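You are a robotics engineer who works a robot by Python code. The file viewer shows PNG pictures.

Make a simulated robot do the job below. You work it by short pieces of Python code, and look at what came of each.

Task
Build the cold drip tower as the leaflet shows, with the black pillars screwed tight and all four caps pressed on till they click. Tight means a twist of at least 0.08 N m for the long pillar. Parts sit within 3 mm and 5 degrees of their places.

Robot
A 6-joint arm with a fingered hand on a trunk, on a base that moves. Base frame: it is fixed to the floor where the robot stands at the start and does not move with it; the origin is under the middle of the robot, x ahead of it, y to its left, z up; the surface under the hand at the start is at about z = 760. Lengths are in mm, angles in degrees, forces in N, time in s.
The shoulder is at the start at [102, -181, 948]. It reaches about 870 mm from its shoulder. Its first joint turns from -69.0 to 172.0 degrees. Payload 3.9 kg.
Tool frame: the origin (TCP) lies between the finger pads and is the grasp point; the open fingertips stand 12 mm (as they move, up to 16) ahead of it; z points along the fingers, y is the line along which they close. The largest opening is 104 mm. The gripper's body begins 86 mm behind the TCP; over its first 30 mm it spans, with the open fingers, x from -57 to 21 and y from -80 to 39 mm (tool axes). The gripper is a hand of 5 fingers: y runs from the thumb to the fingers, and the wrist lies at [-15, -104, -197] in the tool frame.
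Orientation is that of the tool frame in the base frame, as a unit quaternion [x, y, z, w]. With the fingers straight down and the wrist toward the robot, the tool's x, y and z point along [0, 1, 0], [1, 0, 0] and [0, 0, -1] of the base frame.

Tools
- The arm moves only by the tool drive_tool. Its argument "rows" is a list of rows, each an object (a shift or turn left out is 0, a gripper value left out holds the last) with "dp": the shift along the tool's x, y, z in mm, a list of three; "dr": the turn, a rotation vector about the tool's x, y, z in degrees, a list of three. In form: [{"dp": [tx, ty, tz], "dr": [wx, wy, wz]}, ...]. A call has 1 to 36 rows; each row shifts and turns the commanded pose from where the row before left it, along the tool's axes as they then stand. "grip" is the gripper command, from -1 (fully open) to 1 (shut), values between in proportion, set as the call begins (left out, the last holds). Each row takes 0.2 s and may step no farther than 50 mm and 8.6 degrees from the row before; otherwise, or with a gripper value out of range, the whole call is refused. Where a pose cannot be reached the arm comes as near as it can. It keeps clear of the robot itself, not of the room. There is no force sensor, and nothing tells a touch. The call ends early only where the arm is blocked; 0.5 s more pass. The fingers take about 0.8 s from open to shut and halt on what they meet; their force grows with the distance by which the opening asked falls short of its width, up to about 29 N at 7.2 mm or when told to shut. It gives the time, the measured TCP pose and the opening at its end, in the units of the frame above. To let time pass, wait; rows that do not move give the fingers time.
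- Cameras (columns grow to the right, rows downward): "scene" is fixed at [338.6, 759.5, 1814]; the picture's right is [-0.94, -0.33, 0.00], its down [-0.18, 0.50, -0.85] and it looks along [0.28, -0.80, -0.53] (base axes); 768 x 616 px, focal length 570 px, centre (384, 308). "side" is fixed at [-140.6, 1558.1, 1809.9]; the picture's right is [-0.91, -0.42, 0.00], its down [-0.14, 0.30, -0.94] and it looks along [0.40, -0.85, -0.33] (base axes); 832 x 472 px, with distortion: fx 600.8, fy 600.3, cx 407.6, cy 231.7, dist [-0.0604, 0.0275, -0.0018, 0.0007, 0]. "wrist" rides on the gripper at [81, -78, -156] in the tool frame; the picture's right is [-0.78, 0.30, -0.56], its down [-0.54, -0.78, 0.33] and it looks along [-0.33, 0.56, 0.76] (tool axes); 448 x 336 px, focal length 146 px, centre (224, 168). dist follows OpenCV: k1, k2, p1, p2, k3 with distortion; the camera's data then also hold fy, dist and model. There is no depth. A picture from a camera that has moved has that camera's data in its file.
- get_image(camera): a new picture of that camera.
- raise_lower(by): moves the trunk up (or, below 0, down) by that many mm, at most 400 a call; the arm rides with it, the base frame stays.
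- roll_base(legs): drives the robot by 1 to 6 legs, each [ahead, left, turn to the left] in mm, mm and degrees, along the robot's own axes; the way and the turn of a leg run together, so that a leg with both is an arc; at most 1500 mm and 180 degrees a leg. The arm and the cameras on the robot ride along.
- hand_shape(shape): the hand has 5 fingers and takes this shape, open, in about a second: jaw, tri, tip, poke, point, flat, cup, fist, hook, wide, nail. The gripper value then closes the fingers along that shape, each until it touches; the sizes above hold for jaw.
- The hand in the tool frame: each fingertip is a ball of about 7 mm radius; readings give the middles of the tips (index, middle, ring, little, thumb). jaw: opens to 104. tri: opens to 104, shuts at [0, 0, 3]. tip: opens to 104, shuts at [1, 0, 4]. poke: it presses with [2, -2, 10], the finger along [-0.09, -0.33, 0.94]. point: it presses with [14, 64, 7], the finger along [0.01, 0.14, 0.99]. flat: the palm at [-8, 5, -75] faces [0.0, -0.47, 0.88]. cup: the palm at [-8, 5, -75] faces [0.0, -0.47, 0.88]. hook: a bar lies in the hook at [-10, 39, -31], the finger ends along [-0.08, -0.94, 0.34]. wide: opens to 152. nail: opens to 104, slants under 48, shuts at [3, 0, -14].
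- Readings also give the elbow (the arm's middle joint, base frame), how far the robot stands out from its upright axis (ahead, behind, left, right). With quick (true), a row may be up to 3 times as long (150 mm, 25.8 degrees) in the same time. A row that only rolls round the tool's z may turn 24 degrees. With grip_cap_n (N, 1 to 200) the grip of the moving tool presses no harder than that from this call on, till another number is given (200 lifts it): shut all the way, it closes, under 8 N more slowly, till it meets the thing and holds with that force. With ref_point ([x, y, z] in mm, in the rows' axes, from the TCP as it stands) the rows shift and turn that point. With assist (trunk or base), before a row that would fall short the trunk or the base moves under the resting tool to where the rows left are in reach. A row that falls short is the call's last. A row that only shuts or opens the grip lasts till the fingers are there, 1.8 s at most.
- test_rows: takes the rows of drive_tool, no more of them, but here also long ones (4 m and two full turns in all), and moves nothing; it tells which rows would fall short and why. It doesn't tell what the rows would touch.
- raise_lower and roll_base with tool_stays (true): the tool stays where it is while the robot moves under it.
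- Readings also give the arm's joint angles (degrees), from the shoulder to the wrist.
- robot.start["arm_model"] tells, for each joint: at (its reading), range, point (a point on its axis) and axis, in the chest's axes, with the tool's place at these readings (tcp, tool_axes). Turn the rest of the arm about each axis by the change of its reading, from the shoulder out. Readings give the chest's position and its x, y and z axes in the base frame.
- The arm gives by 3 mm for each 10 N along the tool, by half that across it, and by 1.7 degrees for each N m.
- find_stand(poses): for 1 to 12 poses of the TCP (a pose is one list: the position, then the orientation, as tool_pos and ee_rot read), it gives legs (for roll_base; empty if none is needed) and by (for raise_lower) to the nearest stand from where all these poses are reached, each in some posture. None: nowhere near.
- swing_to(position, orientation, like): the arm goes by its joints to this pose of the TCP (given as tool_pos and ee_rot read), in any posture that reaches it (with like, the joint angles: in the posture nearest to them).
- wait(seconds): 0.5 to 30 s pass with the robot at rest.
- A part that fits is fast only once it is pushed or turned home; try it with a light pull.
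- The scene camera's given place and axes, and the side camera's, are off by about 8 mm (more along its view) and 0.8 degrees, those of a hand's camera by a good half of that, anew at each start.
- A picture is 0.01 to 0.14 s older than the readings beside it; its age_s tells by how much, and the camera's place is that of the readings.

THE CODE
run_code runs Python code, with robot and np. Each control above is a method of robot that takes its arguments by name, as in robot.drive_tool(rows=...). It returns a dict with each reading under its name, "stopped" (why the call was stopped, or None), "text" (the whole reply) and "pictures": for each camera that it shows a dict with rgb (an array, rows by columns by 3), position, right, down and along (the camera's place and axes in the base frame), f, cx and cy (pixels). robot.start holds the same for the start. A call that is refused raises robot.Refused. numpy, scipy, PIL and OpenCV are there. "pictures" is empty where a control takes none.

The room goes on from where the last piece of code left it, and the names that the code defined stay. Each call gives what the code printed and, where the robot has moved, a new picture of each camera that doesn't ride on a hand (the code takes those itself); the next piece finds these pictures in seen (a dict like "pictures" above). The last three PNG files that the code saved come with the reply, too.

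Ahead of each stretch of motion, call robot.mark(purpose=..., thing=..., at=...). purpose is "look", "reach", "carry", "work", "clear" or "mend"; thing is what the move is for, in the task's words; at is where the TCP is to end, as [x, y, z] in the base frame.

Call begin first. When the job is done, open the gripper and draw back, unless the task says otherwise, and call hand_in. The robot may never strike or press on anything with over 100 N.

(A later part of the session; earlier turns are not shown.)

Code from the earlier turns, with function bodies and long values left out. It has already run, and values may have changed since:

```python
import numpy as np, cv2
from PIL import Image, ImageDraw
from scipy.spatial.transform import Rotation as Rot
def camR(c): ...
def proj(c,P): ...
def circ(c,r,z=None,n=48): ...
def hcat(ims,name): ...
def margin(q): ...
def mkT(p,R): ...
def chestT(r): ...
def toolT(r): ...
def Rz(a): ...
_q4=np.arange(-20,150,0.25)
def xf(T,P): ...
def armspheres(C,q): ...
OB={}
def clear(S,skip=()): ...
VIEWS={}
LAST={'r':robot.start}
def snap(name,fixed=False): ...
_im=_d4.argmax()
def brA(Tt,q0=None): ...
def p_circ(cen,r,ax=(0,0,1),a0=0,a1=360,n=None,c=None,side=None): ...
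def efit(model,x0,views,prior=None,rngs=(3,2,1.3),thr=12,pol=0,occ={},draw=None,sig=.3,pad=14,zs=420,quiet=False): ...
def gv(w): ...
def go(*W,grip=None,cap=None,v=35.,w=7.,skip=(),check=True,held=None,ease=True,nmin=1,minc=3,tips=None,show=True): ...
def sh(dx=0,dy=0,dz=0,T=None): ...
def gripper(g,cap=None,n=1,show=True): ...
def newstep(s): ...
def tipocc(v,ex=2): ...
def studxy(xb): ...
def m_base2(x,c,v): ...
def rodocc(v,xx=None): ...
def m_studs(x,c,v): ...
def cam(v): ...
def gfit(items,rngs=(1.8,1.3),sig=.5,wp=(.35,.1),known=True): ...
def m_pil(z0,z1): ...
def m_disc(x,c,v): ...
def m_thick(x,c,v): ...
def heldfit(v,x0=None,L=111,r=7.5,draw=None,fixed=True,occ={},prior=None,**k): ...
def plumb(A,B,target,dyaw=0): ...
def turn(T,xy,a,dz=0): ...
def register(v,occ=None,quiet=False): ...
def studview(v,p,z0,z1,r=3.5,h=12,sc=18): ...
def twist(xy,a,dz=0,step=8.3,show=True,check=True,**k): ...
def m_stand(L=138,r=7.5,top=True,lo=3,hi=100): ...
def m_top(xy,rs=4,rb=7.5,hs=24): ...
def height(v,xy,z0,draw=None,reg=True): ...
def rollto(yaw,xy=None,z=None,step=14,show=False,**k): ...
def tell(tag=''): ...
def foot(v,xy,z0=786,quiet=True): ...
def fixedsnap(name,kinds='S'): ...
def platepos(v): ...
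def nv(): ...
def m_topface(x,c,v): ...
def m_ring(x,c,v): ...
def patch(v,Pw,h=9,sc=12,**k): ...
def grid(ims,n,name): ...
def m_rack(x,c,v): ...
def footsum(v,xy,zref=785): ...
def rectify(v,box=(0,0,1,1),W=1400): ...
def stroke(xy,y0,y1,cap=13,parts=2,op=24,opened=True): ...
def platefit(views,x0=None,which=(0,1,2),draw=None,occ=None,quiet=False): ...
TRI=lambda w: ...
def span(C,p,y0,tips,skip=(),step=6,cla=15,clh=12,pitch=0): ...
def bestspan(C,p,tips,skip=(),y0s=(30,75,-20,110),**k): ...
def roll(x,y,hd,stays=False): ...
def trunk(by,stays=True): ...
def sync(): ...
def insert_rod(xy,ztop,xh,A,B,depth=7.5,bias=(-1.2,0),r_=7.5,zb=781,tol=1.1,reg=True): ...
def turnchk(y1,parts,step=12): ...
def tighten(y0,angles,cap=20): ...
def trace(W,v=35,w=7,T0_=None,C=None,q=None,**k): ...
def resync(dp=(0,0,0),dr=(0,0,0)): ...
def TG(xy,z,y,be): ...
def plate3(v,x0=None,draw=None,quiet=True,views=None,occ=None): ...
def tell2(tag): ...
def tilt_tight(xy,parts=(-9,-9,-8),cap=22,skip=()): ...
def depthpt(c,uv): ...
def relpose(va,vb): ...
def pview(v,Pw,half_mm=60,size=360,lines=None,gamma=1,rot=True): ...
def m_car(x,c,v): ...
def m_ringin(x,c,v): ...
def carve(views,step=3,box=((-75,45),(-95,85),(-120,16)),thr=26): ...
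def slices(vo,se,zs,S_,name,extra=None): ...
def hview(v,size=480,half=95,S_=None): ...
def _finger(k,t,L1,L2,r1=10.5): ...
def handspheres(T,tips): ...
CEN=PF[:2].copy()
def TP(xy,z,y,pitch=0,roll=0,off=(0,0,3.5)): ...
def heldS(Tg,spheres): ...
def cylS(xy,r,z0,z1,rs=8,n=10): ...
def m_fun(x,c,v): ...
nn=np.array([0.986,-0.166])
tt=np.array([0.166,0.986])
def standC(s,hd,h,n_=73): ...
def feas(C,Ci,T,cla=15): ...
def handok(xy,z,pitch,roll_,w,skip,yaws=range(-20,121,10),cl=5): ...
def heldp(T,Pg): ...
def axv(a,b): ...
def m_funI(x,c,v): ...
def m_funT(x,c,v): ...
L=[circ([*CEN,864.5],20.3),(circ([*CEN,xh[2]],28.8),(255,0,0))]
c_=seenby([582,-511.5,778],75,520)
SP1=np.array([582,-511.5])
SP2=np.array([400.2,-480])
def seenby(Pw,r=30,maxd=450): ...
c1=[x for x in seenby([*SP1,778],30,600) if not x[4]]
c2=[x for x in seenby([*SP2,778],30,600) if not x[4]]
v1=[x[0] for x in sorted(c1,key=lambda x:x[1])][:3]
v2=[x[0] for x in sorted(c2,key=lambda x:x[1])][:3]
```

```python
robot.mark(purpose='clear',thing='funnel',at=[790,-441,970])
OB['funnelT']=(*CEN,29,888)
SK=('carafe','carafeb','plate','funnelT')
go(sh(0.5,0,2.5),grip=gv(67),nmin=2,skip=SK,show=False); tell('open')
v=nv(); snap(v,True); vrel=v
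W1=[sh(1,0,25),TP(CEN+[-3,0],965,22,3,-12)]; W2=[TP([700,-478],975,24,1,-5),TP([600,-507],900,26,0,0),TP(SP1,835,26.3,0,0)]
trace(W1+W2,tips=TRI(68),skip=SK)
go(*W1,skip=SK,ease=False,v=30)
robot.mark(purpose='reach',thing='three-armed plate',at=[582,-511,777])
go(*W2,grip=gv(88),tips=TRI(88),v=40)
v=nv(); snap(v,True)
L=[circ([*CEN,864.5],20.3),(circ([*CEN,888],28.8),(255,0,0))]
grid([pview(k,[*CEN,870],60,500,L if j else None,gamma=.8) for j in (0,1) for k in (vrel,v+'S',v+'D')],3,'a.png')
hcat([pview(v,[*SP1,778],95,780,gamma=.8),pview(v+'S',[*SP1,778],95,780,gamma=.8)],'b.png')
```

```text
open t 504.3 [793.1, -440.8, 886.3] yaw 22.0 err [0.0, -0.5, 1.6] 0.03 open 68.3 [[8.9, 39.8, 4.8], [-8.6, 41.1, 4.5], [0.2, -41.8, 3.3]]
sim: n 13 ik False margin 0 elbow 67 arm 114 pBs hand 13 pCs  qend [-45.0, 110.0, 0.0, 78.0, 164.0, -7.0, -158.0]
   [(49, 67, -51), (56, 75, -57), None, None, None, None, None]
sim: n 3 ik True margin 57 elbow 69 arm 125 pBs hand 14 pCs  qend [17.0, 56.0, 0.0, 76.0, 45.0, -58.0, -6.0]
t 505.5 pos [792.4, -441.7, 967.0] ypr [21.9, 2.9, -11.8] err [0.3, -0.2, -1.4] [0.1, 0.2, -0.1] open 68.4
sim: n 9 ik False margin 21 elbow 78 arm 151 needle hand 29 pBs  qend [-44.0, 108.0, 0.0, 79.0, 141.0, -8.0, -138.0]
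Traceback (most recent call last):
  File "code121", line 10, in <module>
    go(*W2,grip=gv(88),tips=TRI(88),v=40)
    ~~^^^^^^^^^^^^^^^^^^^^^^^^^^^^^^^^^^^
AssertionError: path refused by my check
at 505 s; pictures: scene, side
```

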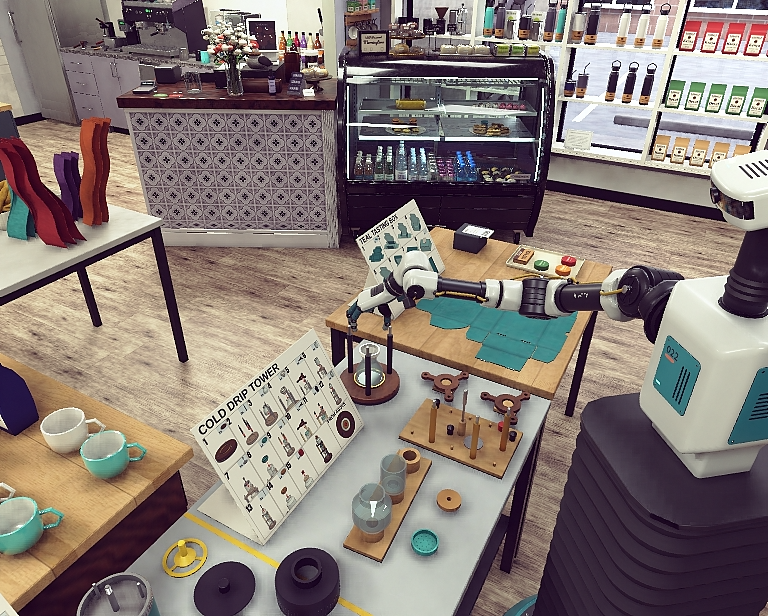

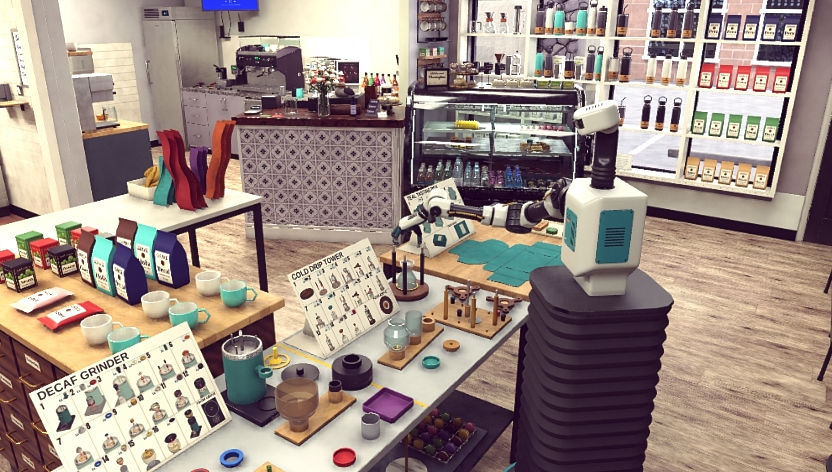

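```python
v=nv(); snap(v,True)
L=[circ([*CEN,864.5],20.3),(circ([*CEN,888],28.8),(255,0,0))]
grid([pview(k,[*CEN,870],60,500,L if j else None,gamma=.8) for j in (0,1) for k in (vrel,v,v+'S')],3,'a.png')
def qmap(C,xs,ys,zs,yaw,pitch=0,roll_=0):
    Ci=np.linalg.inv(C)
    for z in zs:
        print('z',z,'   '.join('%6d'%y for y in ys))
        for x in xs:
            o=[]
            for y in ys:
                q=brA(Ci@TP([x,y],z,yaw,pitch,roll_)); o.append('   -    ' if q is None else '%2d/%3d/%2d'%(q[1],q[3],-q[5]))
            print(x,' '.join(o))
qmap(chestT(LAST['r']),(795,740,690,640,582),(-380,-410,-442,-475,-511),(960,900,840,775),25)
```

```text
z 960   -380     -410     -442     -475     -511
795 49/ 68/67 52/ 65/66 54/ 60/65 56/ 53/65 56/ 40/66
740 62/ 88/59 67/ 85/54 71/ 82/50 75/ 77/47    -    
690    -        -        -        -        -    
640    -        -        -        -        -    
582    -        -        -        -        -    
z 900   -380     -410     -442     -475     -511
795 45/ 60/61 47/ 56/60 49/ 50/59 51/ 41/59    -    
740 54/ 81/56 58/ 79/53 61/ 75/50 63/ 70/49 65/ 63/50
690 67/ 96/43 75/ 93/34    -        -     99/ 74/17
640    -        -        -        -        -    
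582    -        -        -        -        -    
z 840   -380     -410     -442     -475     -511
795 40/ 48/53 42/ 42/53 44/ 29/52    -        -    
740 47/ 72/52 50/ 70/50 53/ 65/49 55/ 59/48 56/ 50/50
690 54/ 87/45 58/ 85/41 62/ 82/37 65/ 77/35 67/ 71/35
640 63/ 99/34 70/ 96/25 78/ 93/14    -        -    
582    -        -        -        -        -    
z 775   -380     -410     -442     -475     -511
795    -        -        -        -        -    
740 40/ 58/46 42/ 54/45 45/ 48/45 47/ 38/46    -    
690 44/ 76/43 47/ 73/41 50/ 69/39 53/ 64/38 55/ 56/40
640 48/ 88/37 52/ 86/33 56/ 83/30 60/ 79/27 62/ 73/27
582 53/ 98/30 58/ 96/23 63/ 93/17 67/ 90/11 72/ 86/ 6
at 505 s; pictures: a.png
```

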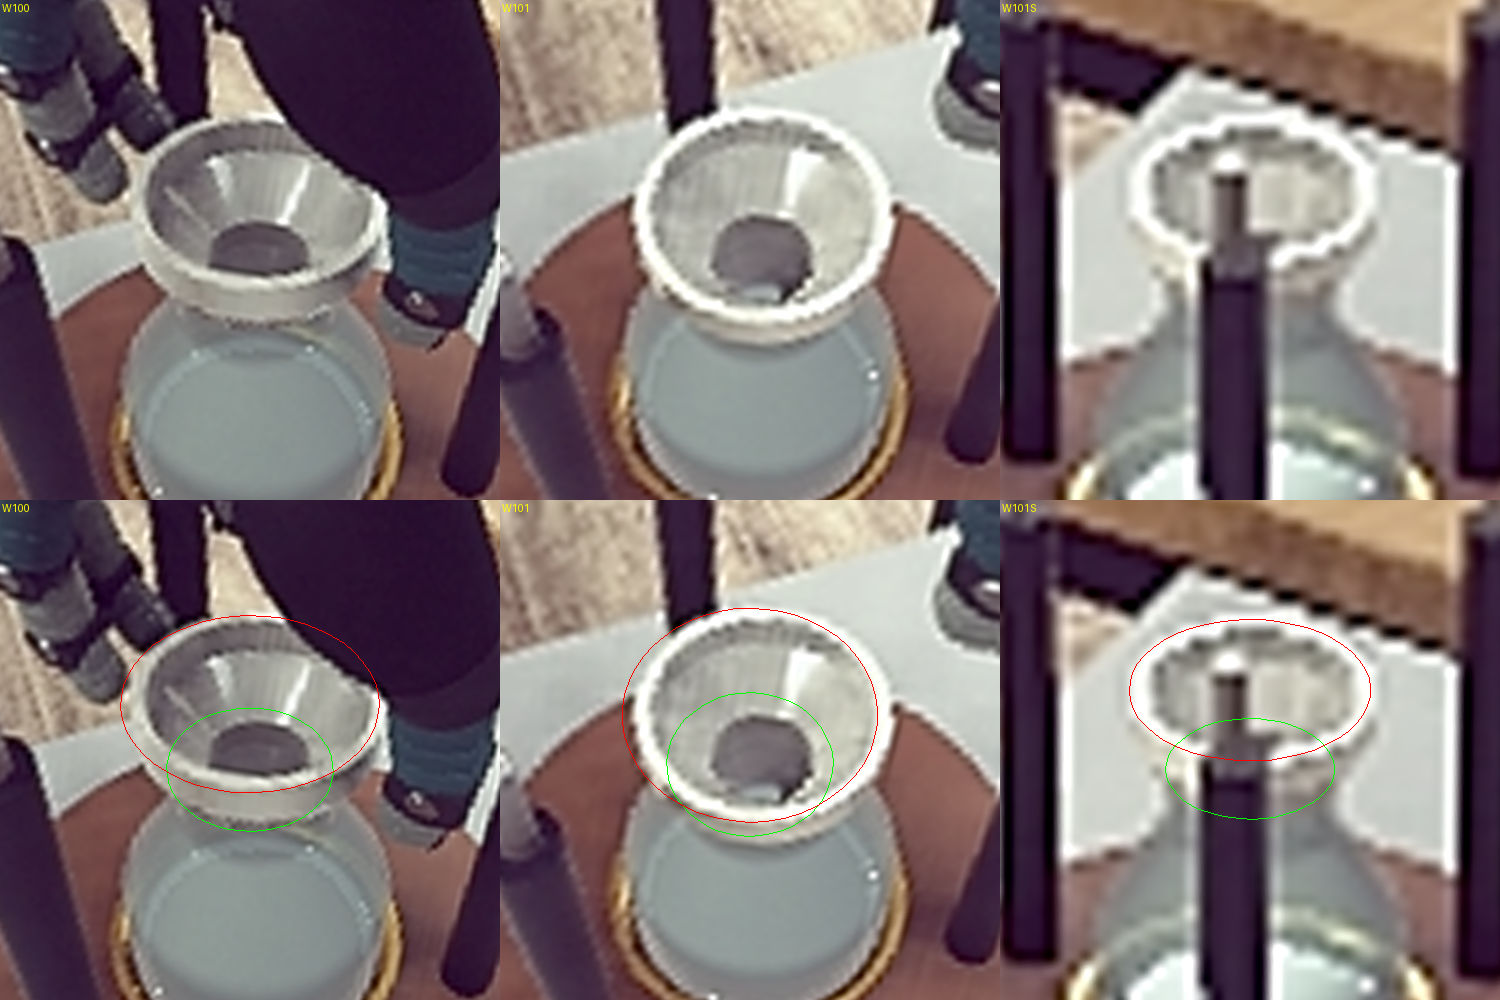

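```python
def score(C,Ts,cla=15):
    """worst slack (deg) of the arm along the poses, and the arm's least clearance"""
    Ci=np.linalg.inv(C); w=1e9; cl=1e9
    for T in Ts:
        q=brA(Ci@T)
        if q is None: return -99,0
        w=min(w,margin(q),q[3]-_q4[_im]-12,136-q[3],-q[5]-15,80-q[1]); cl=min(cl,clear(armspheres(C,q))[0])
    return w,cl
def scan(Tsets,ss=range(-350,-49,50),hds=range(0,46,5),hs=(250,310,370),ns=(73,),top=14):
    out=[]
    for n_ in ns:
      for s in ss:
        for hd in hds:
            for h in hs:
                C=standC(s,hd,h,n_); r=[max((score(C,Ts) for Ts in alts),key=lambda x:min(x[0],x[1]-10)) for alts in Tsets]
                out.append((round(min(min(a,b-10) for a,b in r)),n_,s,hd,h,[(int(a),int(b)) for a,b in r]))
    out.sort(key=lambda x:-x[0])
    for o in out[:top]: print(o)
    return out
P_sp=lambda y,p=0:[TP(xy,z,y,p) for xy,z in ((SP1,775),(SP1,830),((630,-497),900),((680,-480),962),(CEN,962),(CEN,924))]
o1=scan([[P_sp(25)]],ns=(73,30),top=20)
print([o for o in o1 if o[2]>=-150][:10])
```

```text
(27, 73, -250, 20, 250, [(27, 132)])
(26, 73, -350, 30, 310, [(26, 134)])
(26, 73, -250, 25, 310, [(25, 132)])
(25, 73, -350, 25, 250, [(25, 126)])
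(24, 73, -350, 35, 310, [(23, 136)])
(24, 73, -300, 25, 250, [(24, 134)])
(24, 73, -300, 30, 310, [(24, 134)])
(23, 73, -350, 35, 370, [(23, 134)])
(23, 73, -300, 20, 250, [(22, 131)])
(23, 73, -300, 25, 310, [(22, 133)])
(22, 73, -350, 30, 250, [(22, 135)])
(20, 73, -300, 30, 370, [(19, 133)])
(19, 73, -350, 40, 370, [(18, 135)])
(19, 73, -250, 30, 370, [(18, 132)])
(18, 73, -300, 35, 370, [(18, 135)])
(18, 73, -200, 15, 250, [(18, 130)])
(18, 73, -200, 20, 310, [(17, 130)])
(17, 73, -150, 15, 250, [(16, 129)])
(16, 73, -250, 15, 250, [(15, 131)])
(16, 73, -250, 20, 310, [(16, 131)])
[(17, 73, -150, 15, 250, [(16, 129)]), (16, 73, -150, 20, 310, [(16, 129)]), (10, 73, -150, 25, 370, [(9, 128)]), (7, 73, -100, 15, 250, [(6, 128)]), (7, 73, -100, 20, 310, [(6, 127)]), (-99, 73, -150, 0, 250, [(-99, 0)]), (-99, 73, -150, 0, 310, [(-99, 0)]), (-99, 73, -150, 0, 370, [(-99, 0)]), (-99, 73, -150, 5, 250, [(-99, 0)]), (-99, 73, -150, 5, 310, [(-99, 0)])]
at 505 s; pictures: none, as the robot has not moved
```

```python
CYL=np.array([599.5,-79.])
P_cy=lambda y0,y1,p=0:[TP(CYL,860,y0,p),TP(CYL,930,y0,p),TP((690,-250),1030,(y0+y1)/2,p),TP(CEN,1050,y1,p),TP(CEN,985,y1,p)]
o2=scan([[P_sp(25)],[P_cy(a,b) for a,b in ((20,20),(30,20),(40,20),(40,10))]],ss=range(-250,-99,25),hds=range(15,36,5),hs=(250,280,310,340),top=10)
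print(sorted(o2,key=lambda o:-min(o[5][1][0],o[5][1][1]-10))[:6])
```

```text
(12, 73, -175, 25, 340, [(13, 130), (12, 104)])
(12, 73, -125, 20, 310, [(12, 128), (11, 82)])
(10, 73, -250, 30, 340, [(16, 133), (10, 104)])
(9, 73, -200, 25, 310, [(10, 132), (8, 84)])
(9, 73, -200, 25, 340, [(19, 131), (9, 106)])
(8, 73, -150, 20, 280, [(9, 130), (7, 64)])
(8, 73, -150, 20, 310, [(16, 129), (8, 83)])
(7, 73, -225, 25, 310, [(18, 132), (6, 89)])
(7, 73, -225, 25, 340, [(22, 131), (7, 109)])
(7, 73, -225, 30, 340, [(6, 133), (12, 102)])
[(-99, 73, -125, 30, 340, [(-99, 0), (24, 93)]), (-99, 73, -125, 30, 310, [(-99, 0), (23, 74)]), (-99, 73, -100, 25, 310, [(-99, 0), (22, 91)]), (-99, 73, -100, 25, 340, [(-99, 0), (22, 101)]), (-99, 73, -200, 35, 310, [(-99, 0), (21, 71)]), (-99, 73, -200, 35, 340, [(-99, 0), (21, 88)])]
at 505 s; pictures: none, as the robot has not moved
```

```python
p=73*nn-135*tt
roll(p[0],p[1],20,stays=True)
W2=[TP([715,-470],968,24,1,-5),TP([620,-500],895,26,0,0),TP(SP1,832,26.3,0,0)]
trace(W2,tips=TRI(88))
go(*W2,grip=gv(88),tips=TRI(88),v=40)
v=nv(); snap(v,True)
hcat([pview(v,[*SP1,778],95,780,gamma=.8),pview(v+'S',[*SP1,778],95,780,gamma=.8)],'b.png')
```

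```text
rolled t 507.6 [51.2, -143.3, 19.7] [792.7, -441.8, 966.6] err [ 0.6 -0.3 -1.8] [ 0.4  0.3 -0.4] 
sim: n 10 ik True margin 45 elbow 69 arm 140 br3 hand 23 pBs  qend [-21.0, 66.0, 0.0, 94.0, 67.0, -33.0, -4.0]
   [(35, 69, -67), (48, 84, -69), (62, 92, -56), (70, 95, -40), (67, 94, -32)]
sim: n 9 ik True margin 45 elbow 70 arm 141 br3 hand 24 pBs  qend [-21.0, 66.0, 0.0, 94.0, 67.0, -33.0, -4.0]
t 509.8 pos [580.1, -509.5, 837.1] ypr [25.8, -0.0, 0.3] err [-1.9, 2.0, 1.6] [0.2, 0.1, -0.5] open 89.7
at 510 s; pictures: scene, side, b.png
```

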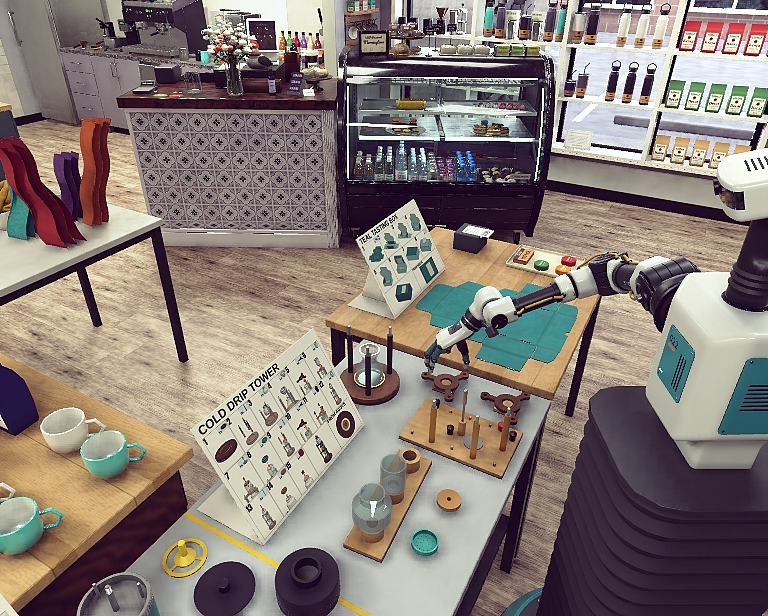

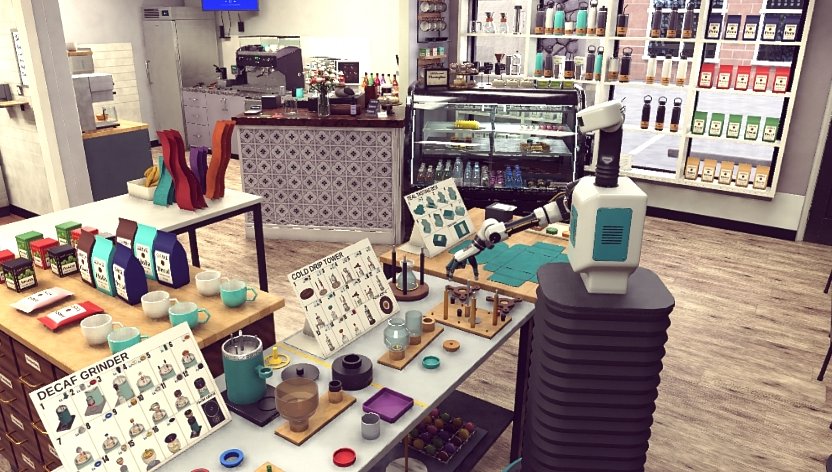

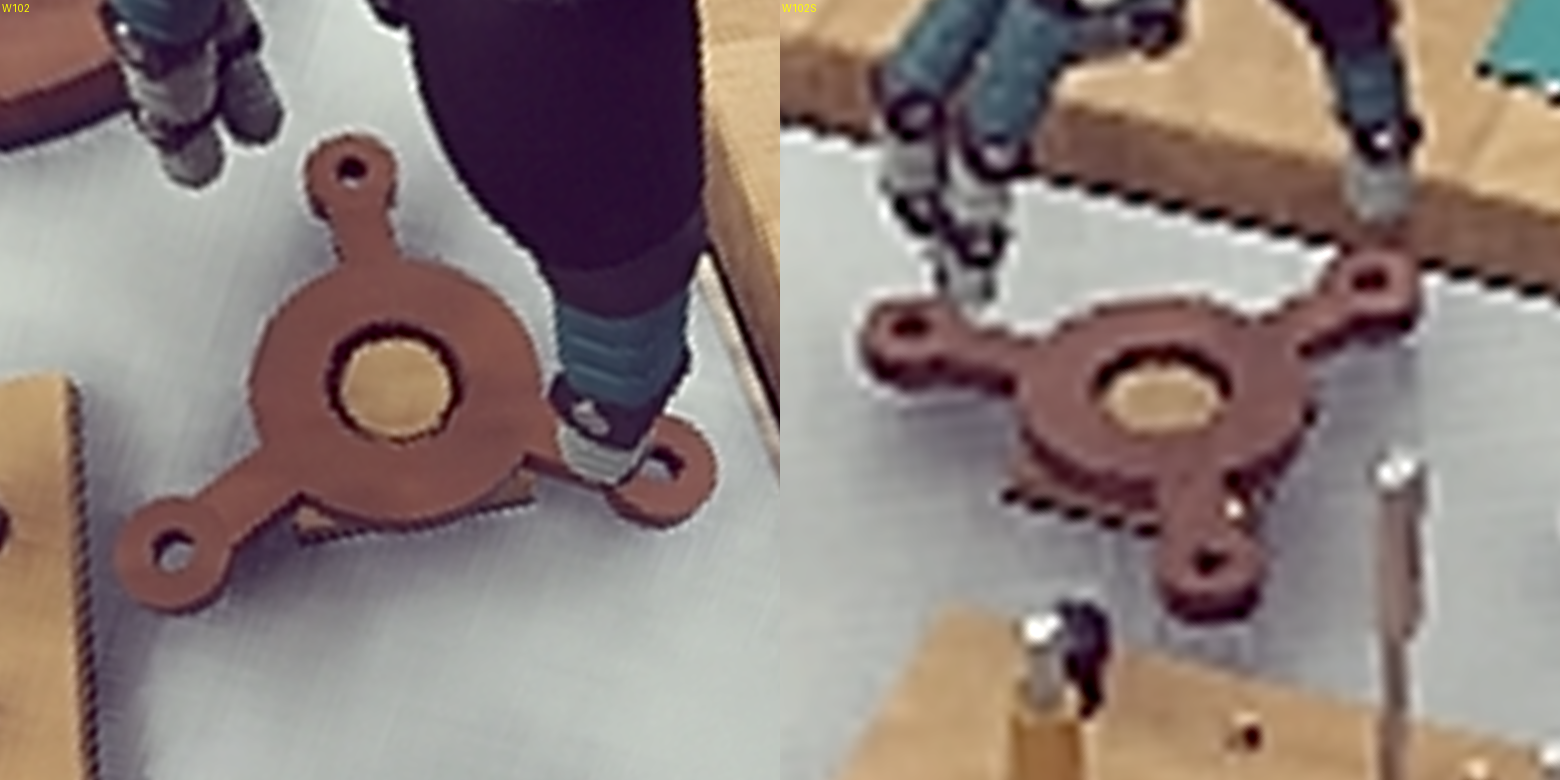

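```python
SS=np.array([35.5,13,8,5,16,10,65.2])  # hub, eyelet, half arm, hole, centre hole, thickness, R
def spT(x): return mkT(x[:3],Rot.from_rotvec(np.radians([-x[5],x[4],0])).as_matrix()@Rz(x[3]))
def sp_edges(s):
    X=[];O=[]; rh,re,hw,r0,rc,t,R=s
    for k in range(3):
        Rk=Rz(120*k)
        for a in np.radians(np.linspace(20,100,12)): o=np.array([np.cos(a),np.sin(a),0]); X.append(Rk@(o*rh)); O.append(Rk@o)
        for a in np.radians(np.linspace(-125,125,18)): o=np.array([np.cos(a),np.sin(a),0]); X.append(Rk@([R,0,0]+o*re)); O.append(Rk@o)
        for sg in (1,-1):
            for u in np.linspace(39,51,4): X.append(Rk@np.array([u,sg*hw,0])); O.append(Rk@np.array([0,sg,0.]))
    n1=len(X)
    for k in range(3):
        Rk=Rz(120*k)
        for a in np.radians(np.arange(0,360,30)): o=np.array([np.cos(a),np.sin(a),0]); X.append(Rk@([R,0,0]+o*r0)); O.append(-Rk@o)
    for a in np.radians(np.arange(0,360,15)): o=np.array([np.cos(a),np.sin(a),0]); X.append(o*rc); O.append(-o)
    return np.array(X),np.array(O),n1
_SPC={}
def m_sp(x,c,v,s=None):
    s=SS if s is None else s; T=spT(x); X,O,n1=sp_edges(s); Xw=xf(T,X); Ow=O@T[:3,:3].T; up=T[:3,2]
    key=(v,_SPC.get('id'))
    if key not in _SPC:
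        d=c['position']-Xw; d/=np.linalg.norm(d,axis=1)[:,None]; _SPC[key]=((d*Ow).sum(1)>0)&(np.arange(len(X))<n1)
    Xw=Xw-up*s[5]*_SPC[key][:,None]
    return [(Xw,np.cross(up,Ow),Ow)]
def spfit(x0,views,prior,**k):
    _SPC.clear(); return efit(m_sp,x0,views,prior=prior,**k)
def splines(x):
    T=spT(x); return [xf(T,circ([0,0,0],SS[0])),xf(T,circ([0,0,0],SS[4]))]+[xf(T,circ(Rz(120*k)@[SS[6],0,0],r_,n=20)) for k in range(3) for r_ in (SS[1],SS[3])]
_SPC.clear()
xx=efit(lambda x,c,v_: m_sp([*x[:4],0,0],c,v_,x[4:]),[*SP1,778,-9.7,*SS],['W34','W36','W46','W63','W99S'],prior=[5,5,5,5,2,2,2,1,2,3,.05],draw='c.png',occ={k:tipocc(k) for k in ('W46','W63')})
_SPC.clear()
xx2=efit(lambda x,c,v_: m_sp([*x[:4],0,0],c,v_,x[4:]),xx,[v],prior=[5,5,5,5,1,1,1,1,1,2,.05],draw='a.png',occ={v:tipocc(v)})
```

```text
[583.61, -511.79, 779.27, -9.78, 35.9, 12.95, 7.92, 4.32, 14.01, 8.4, 65.89] sd [0.08, 0.08, 0.24, 0.07, 0.12, 0.09, 0.2, 0.11, 0.14, 0.4, 0.13] {'W34': (116, 0.28), 'W36': (109, 0.21), 'W46': (140, 0.31), 'W63': (155, 0.4), 'W99S': (172, 0.31)}
[583.33, -513.42, 779.13, -9.57, 35.83, 12.88, 7.8, 4.2, 12.99, 8.72, 65.89] sd [0.43, 0.21, 0.91, 0.14, 0.26, 0.25, 0.28, 0.29, 0.38, 1.02, 0.07] {'W102': (134, 0.15)}
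at 510 s; pictures: c.png, a.png
```

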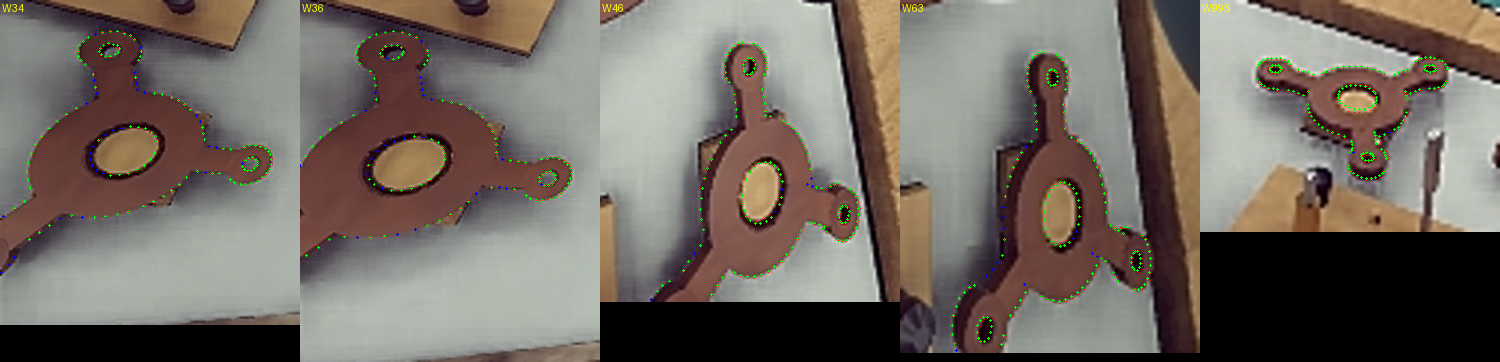

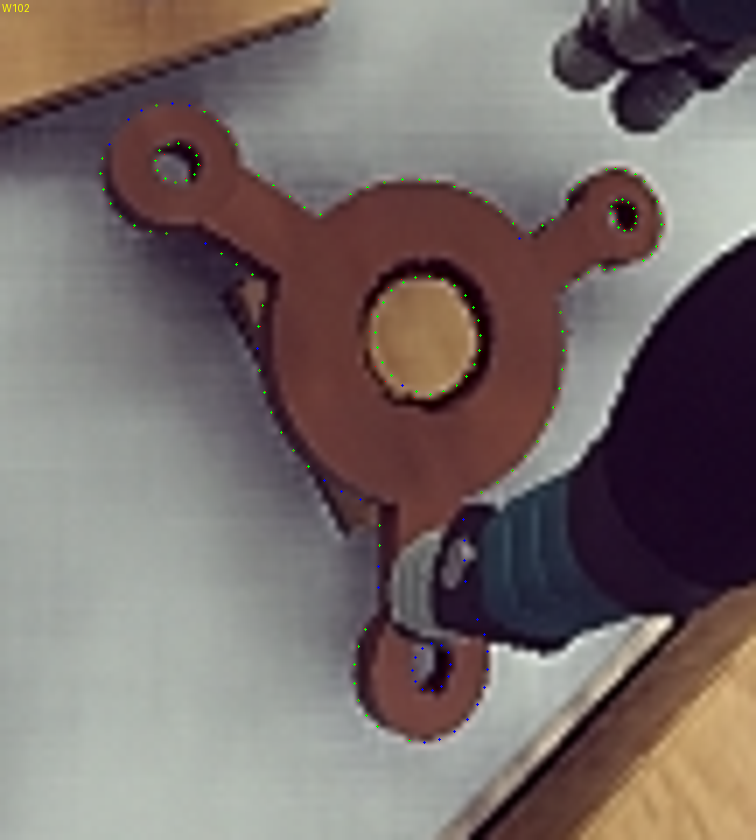

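```python
def topview(v,cen,z,half=60,size=500,gamma=.8,lines=None):
    c=cam(v); g=(np.arange(size)+.5-size/2)*2*half/size; X=np.stack([cen[0]-g[:,None]+0*g[None],cen[1]-g[None]+0*g[:,None],np.full((size,size),float(z))],-1)
    uv=proj(c,X).astype(np.float32)-.5; im=(255*(c['rgb']/255.)**gamma).astype(np.uint8); o=Image.fromarray(cv2.remap(im,uv[...,0],uv[...,1],cv2.INTER_CUBIC)); d=ImageDraw.Draw(o); d.text((2,2),v,fill=(255,255,0))
    for L in lines or []:
        col=(0,255,0)
        if isinstance(L,tuple): L,col=L
        d.line([(size/2-(p[1]-cen[1])*size/2/half,size/2-(p[0]-cen[0])*size/2/half) for p in L],fill=col)
    return o
S1=np.array([583.5,-512.5])
grid([topview(k,S1,764,60,500,lines=[circ([*S1,0],36),circ([*S1,0],43)]) for k in ('W102','W36','W46','W63','W20','W99S')],3,'a.png')
```

```text
at 510 s; pictures: a.png
```

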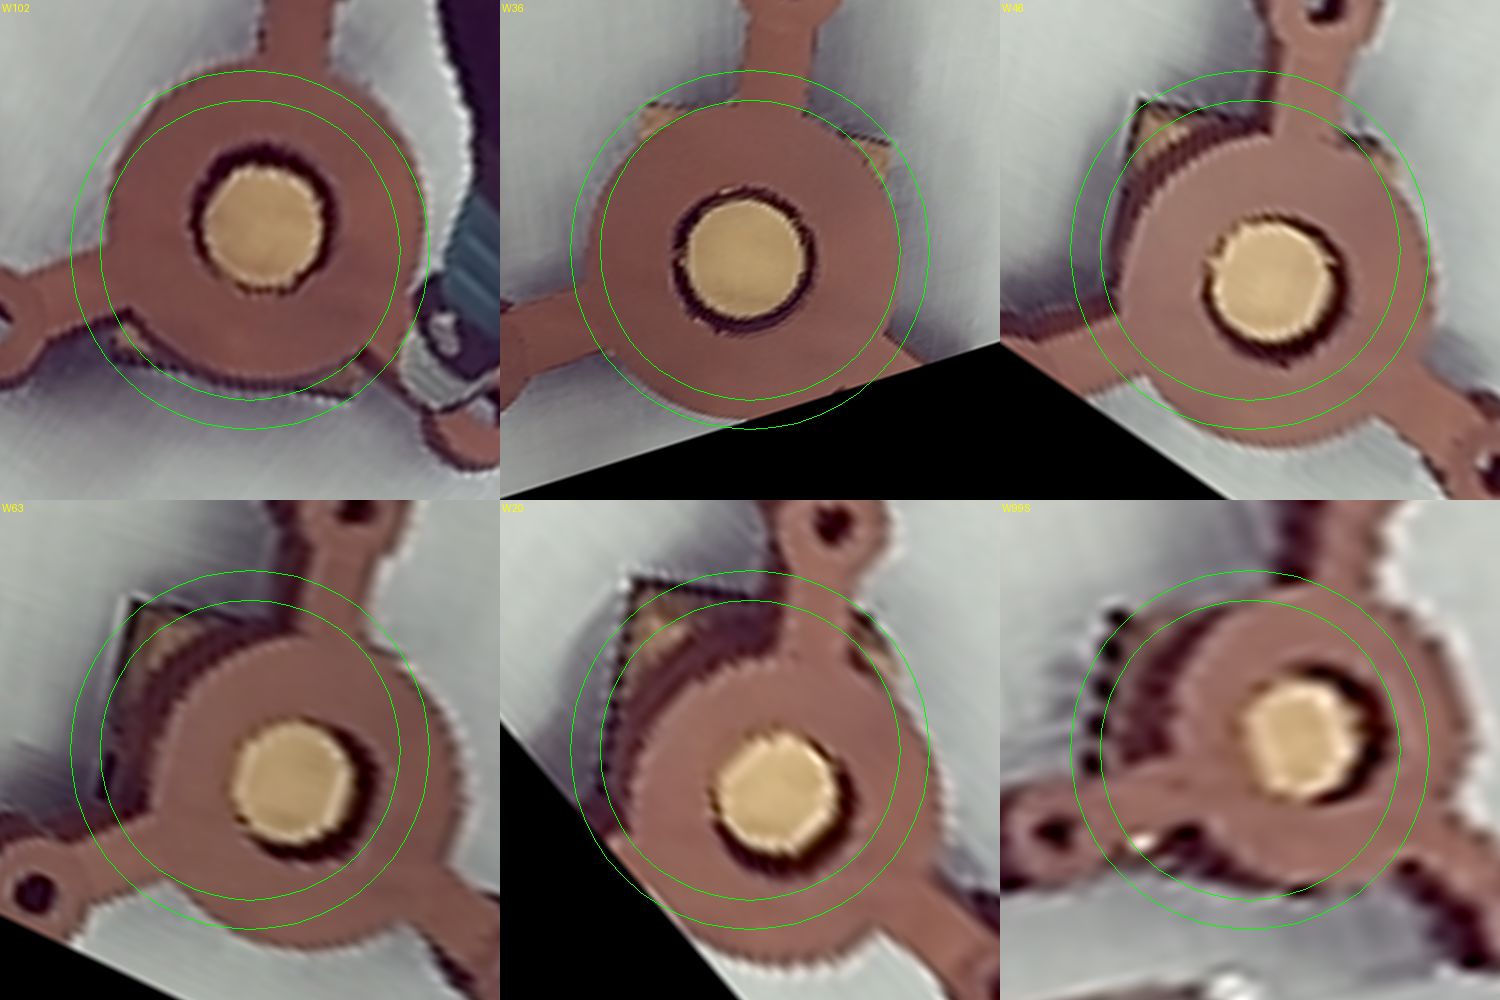

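```python
SS=np.array([35.85,12.9,7.85,4.6,16.3,8.7,65.8]); SP1=xx2[:2].copy()
_spe=sp_edges
def sp_edges(s,_f=_spe):
    X,O,n1=_f(s)
    return (X,O,n1) if SPH[0] else (X[:-24],O[:-24],n1)
SPH=[False]
resync((-1.5,1.5,0.8),(0,0,-0.4))
go(TP(SP1,800,26.4),TP(SP1,775,26.4),v=20,minc=1,show=False); tell('down')
v=nv(); snap(v,True)
xs=spfit([*SP1,779.1,-9.6,0,0],[v],[3,3,1.5,3,.1,.1],draw='a.png',occ={v:tipocc(v)})
T=toolT(LAST['r']); print('tips in spider frame',xf(np.linalg.inv(spT(xs))@T,np.array(LAST['r']['fingertips'])[[0,1,4]]).round(1),'centre in tool',xf(np.linalg.inv(T),xs[:3]).round(1))
```

```text
down t 511.1 [582.9, -514.0, 777.1] yaw 26.3 err [-0.4, -0.6, -1.4] -0.10 open 89.7 [[8.5, 51.2, 4.7], [-7.8, 50.7, 3.9], [-0.3, -52.0, 3.2]]
[583.31, -512.52, 778.17, -9.52, -0.04, -0.01] sd [0.2, 0.15, 0.32, 0.15, 0.14, 0.15] {'W103': (84, 0.16)}
tips in spider frame [[ 36.3  35.4  -5.9]
 [ 45.5  21.8  -5.3]
 [-42.2 -32.2  -4.1]] centre in tool [ 1.2  1.  -1.1]
at 511 s; pictures: scene, side, a.png
```

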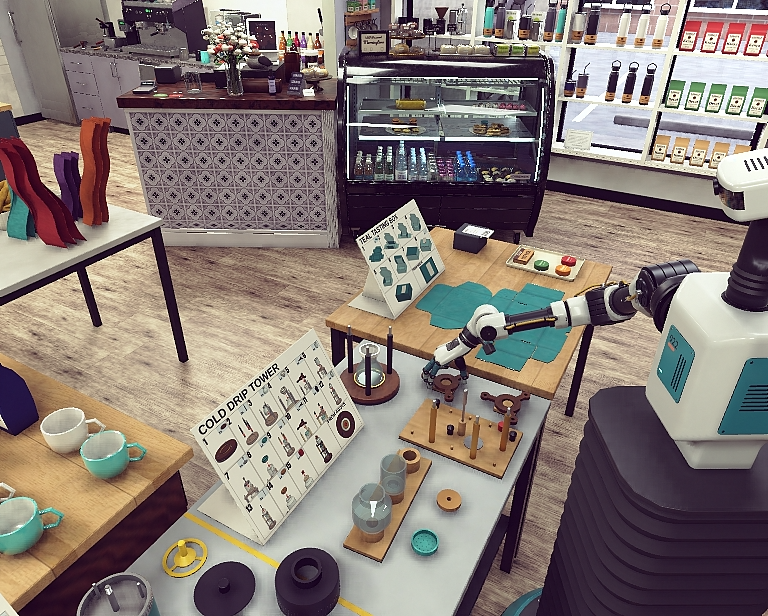

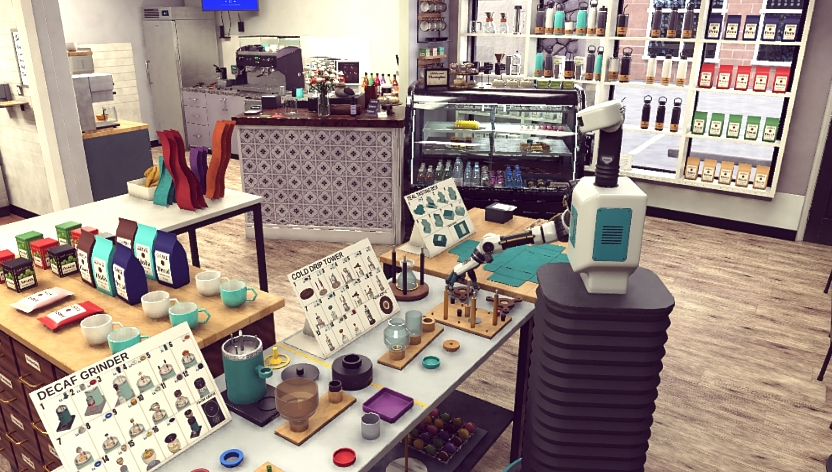

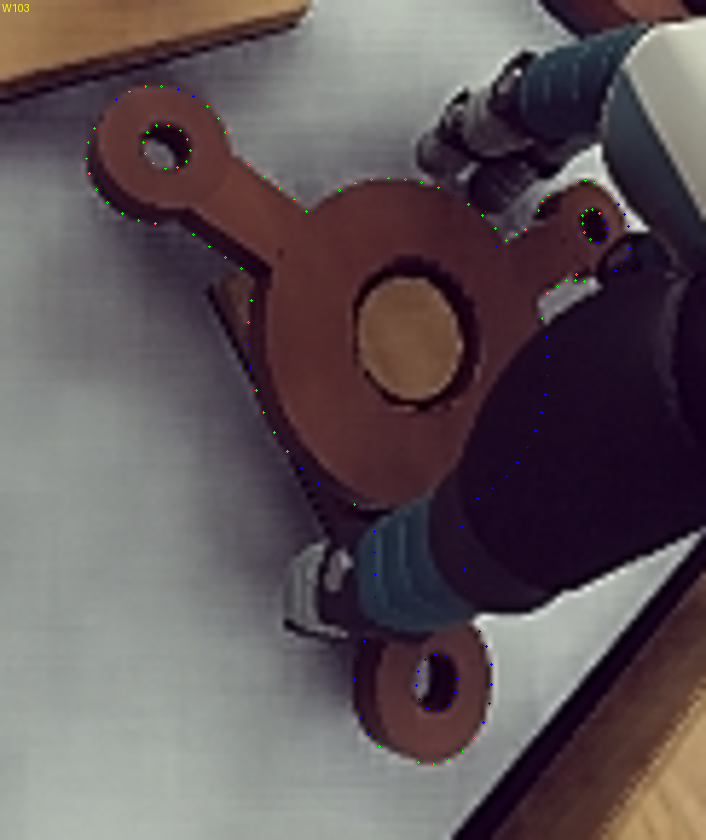

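```python
go(sh(0.4,1.5,0.9),grip=1,cap=14,nmin=4,check=False,show=False); tell('closing')
if LAST['r']['opening']>70: gripper(1,cap=14,show=False); tell('grip')
v=nv(); snap(v,True); Tg=toolT(LAST['r'])
xs=spfit(xs,[v],[3,3,1.5,3,2,2],draw='a.png',occ={v:tipocc(v)})
print('tips in spider frame',xf(np.linalg.inv(spT(xs))@Tg,np.array(LAST['r']['fingertips'])[[0,1,4]]).round(1),'centre in tool',xf(np.linalg.inv(Tg),xs[:3]).round(1))
```

```text
closing t 514.1 [582.6, -512.4, 778.4] yaw 26.2 err [-1.1, -0.5, -1.0] -0.16 open 70.1 [[9.0, 45.0, 5.7], [-9.0, 34.0, 4.2], [-0.3, -42.8, 3.4]]
grip t 514.4 [582.6, -512.4, 778.5] yaw 26.2 err [-1.1, -0.5, -0.9] -0.16 open 70.2 [[8.8, 43.9, 5.0], [-9.0, 34.0, 4.2], [-0.3, -42.8, 3.4]]
[581.01, -511.56, 780.81, -10.18, -0.52, -0.29] sd [0.24, 0.21, 0.38, 0.33, 0.3, 0.88] {'W104': (88, 0.17)}
tips in spider frame [[ 31.7  32.6  -7.8]
 [ 34.3  12.4  -7. ]
 [-32.6 -26.2  -5.2]] centre in tool [ 1.5 -1.1 -2.3]
at 514 s; pictures: scene, side, a.png
```

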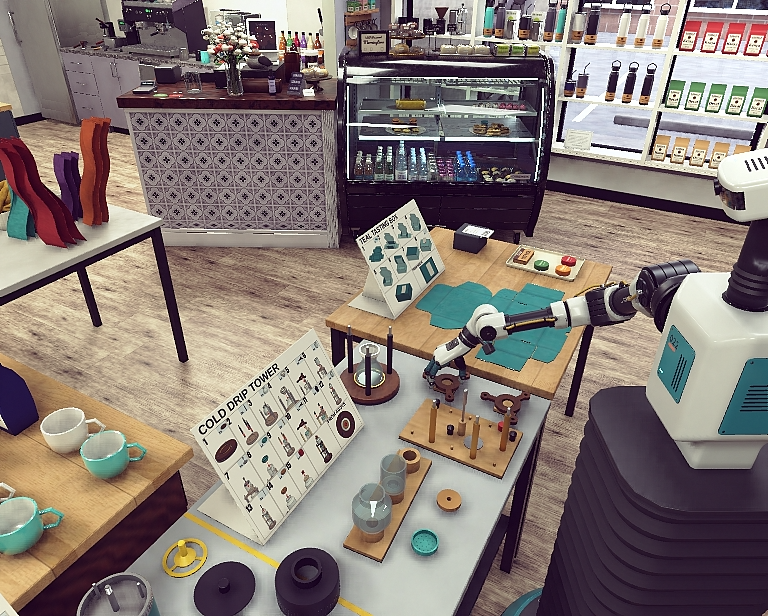

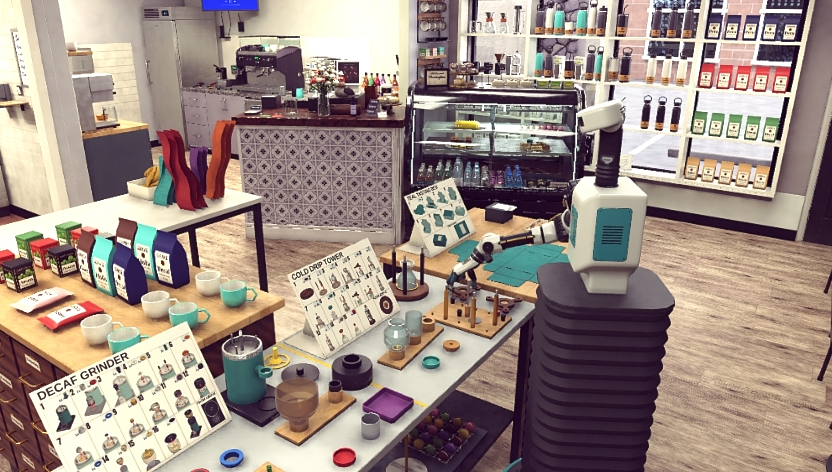

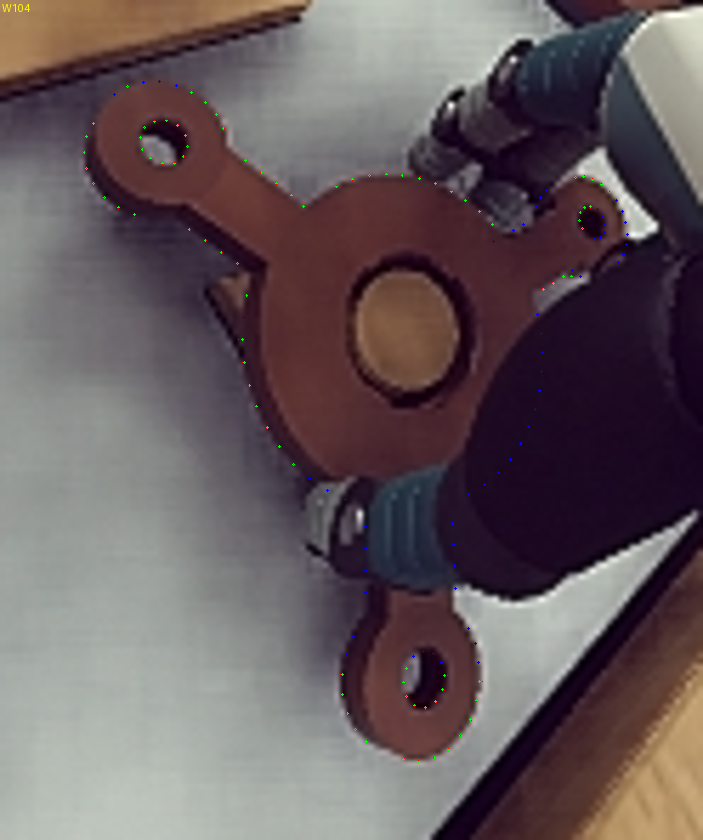

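```python
def ball(v,Pc,r=7):
    c=cam(v); d=Pc-c['position']; X,_,_=p_circ(Pc,r,d,n=24); return np.vstack([X,X[:1]])
def tipl(v,vv=None):
    c=VIEWS[vv or v][1]; return [(ball(v,p),(255,255,0)) for p in xf(c['T'],c['tips'][[0,1,4]])]
pc=xf(Tg,[0,38,3])
grid([pview(k,pc,30,500,tipl(k,k[:4]) if j else None,gamma=.55) for j in (0,1) for k in ('W103','W104','W104S')],3,'a.png')
print(LAST['r']['text'])
```

```text
time: 514.4
tool_pos: [582.6, -512.4, 778.5]
ee_rot: [0.528, 0.849, 0.001, -0.004]
opening: 70.2
shape: tri
fingertips: [[8.8, 43.9, 5.0], [-9.0, 34.0, 4.2], [-25.2, -4.6, -66.5], [-37.1, -6.0, -71.4], [-0.3, -42.8, 3.4]]
joint angles: [-11.7, 52.9, 0.0, 84.5, 64.7, -38.6, -16.9]
elbow: [200.7, -562.6, 1092.1]
joints allow a turn about the tool's z of: [170.0, -60.0]
trunk travel left (down, up): [-393.0, 64.0]
robot x, y, heading: [51.2, -143.3, 19.7]
stands out: [447.0, 320.0, 293.0, 599.0]
chest position: [25.2, -158.1, 1289.3]
chest axes: [[0.9401, 0.3406, -0.0117], [-0.3406, 0.9402, 0.0038], [0.0123, 0.0005, 0.9999]]
at 514 s; pictures: a.png
```

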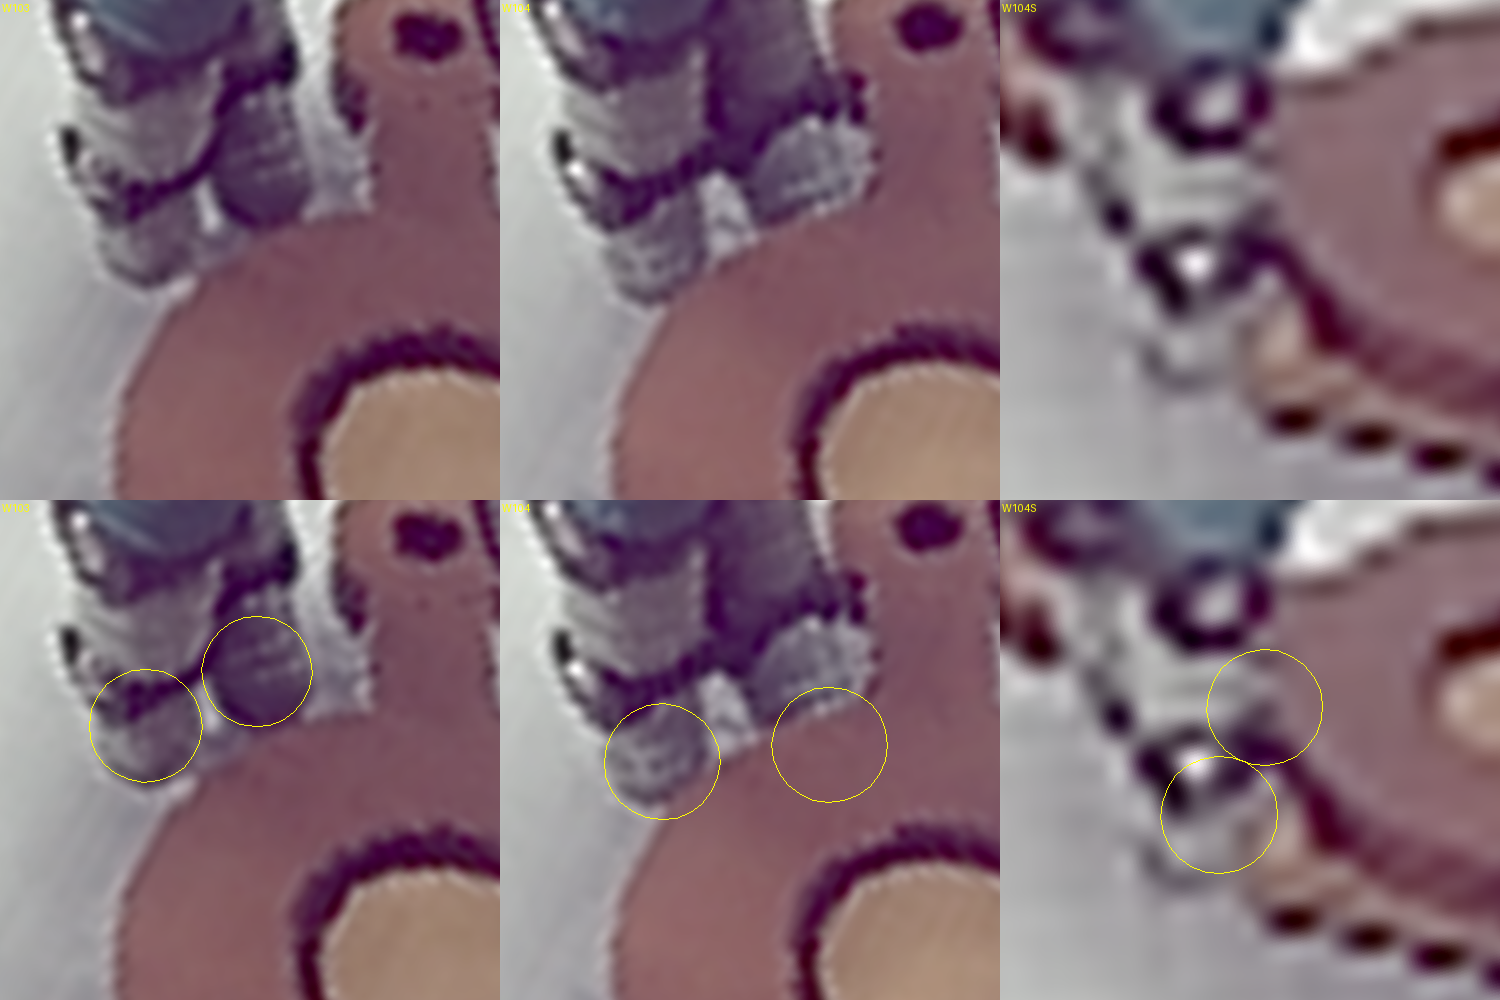

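```python
robot.mark(purpose='mend',thing='three-armed plate',at=[583,-512,781])
go(sh(0.5,-0.3,2.4),grip=gv(82),cap=12,nmin=3,check=False,show=False); tell('open')
v=nv(); snap(v,True)
xs=spfit([583,-512.5,778.5,-9.6,0,0],[v],[3,3,2,3,1,1],occ={v:tipocc(v)})
gripper(1,cap=12,show=False); tell('grip')
v=nv(); snap(v,True); Tg=toolT(LAST['r'])
xs=spfit(xs,[v],[3,3,2,3,2,2],draw='b.png',occ={v:tipocc(v)})
print('tips in spider frame',xf(np.linalg.inv(spT(xs))@Tg,np.array(LAST['r']['fingertips'])[[0,1,4]]).round(1),'centre in tool',xf(np.linalg.inv(Tg),xs[:3]).round(1))
grid([pview(k,xf(Tg,[0,y,3]),30,500,tipl(k,k[:4]),gamma=.55) for y in (38,-38) for k in (v,v+'S',v+'D')],3,'a.png')
```

```text
open t 516.1 [585.3, -512.6, 779.9] yaw 26.1 err [1.1, -0.4, -1.9] -0.25 open 82.5 [[9.2, 46.7, 3.7], [-9.3, 47.3, 4.2], [0.5, -48.8, 3.5]]
[579.51, -512.56, 779.7, -9.73, 0.06, -0.21] sd [0.23, 0.22, 0.37, 0.27, 0.28, 0.73] {'W105': (98, 0.15)}
grip t 517.3 [584.8, -512.9, 780.3] yaw 26.1 err [0.6, -0.7, -1.5] -0.25 open 71.6 [[8.8, 43.2, 3.9], [-9.3, 34.5, 3.8], [-0.8, -46.6, 3.2]]
[578.85, -513.45, 779.49, -9.56, 0.0, -0.09] sd [0.23, 0.23, 0.38, 0.32, 0.3, 0.85] {'W106': (92, 0.17)}
tips in spider frame [[ 35.7  33.9  -3.1]
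 [ 39.2  14.1  -3.1]
 [-31.6 -26.3  -2.3]] centre in tool [ 2.1 -5.6  0.8]
at 517 s; pictures: scene, side, b.png, a.png
```

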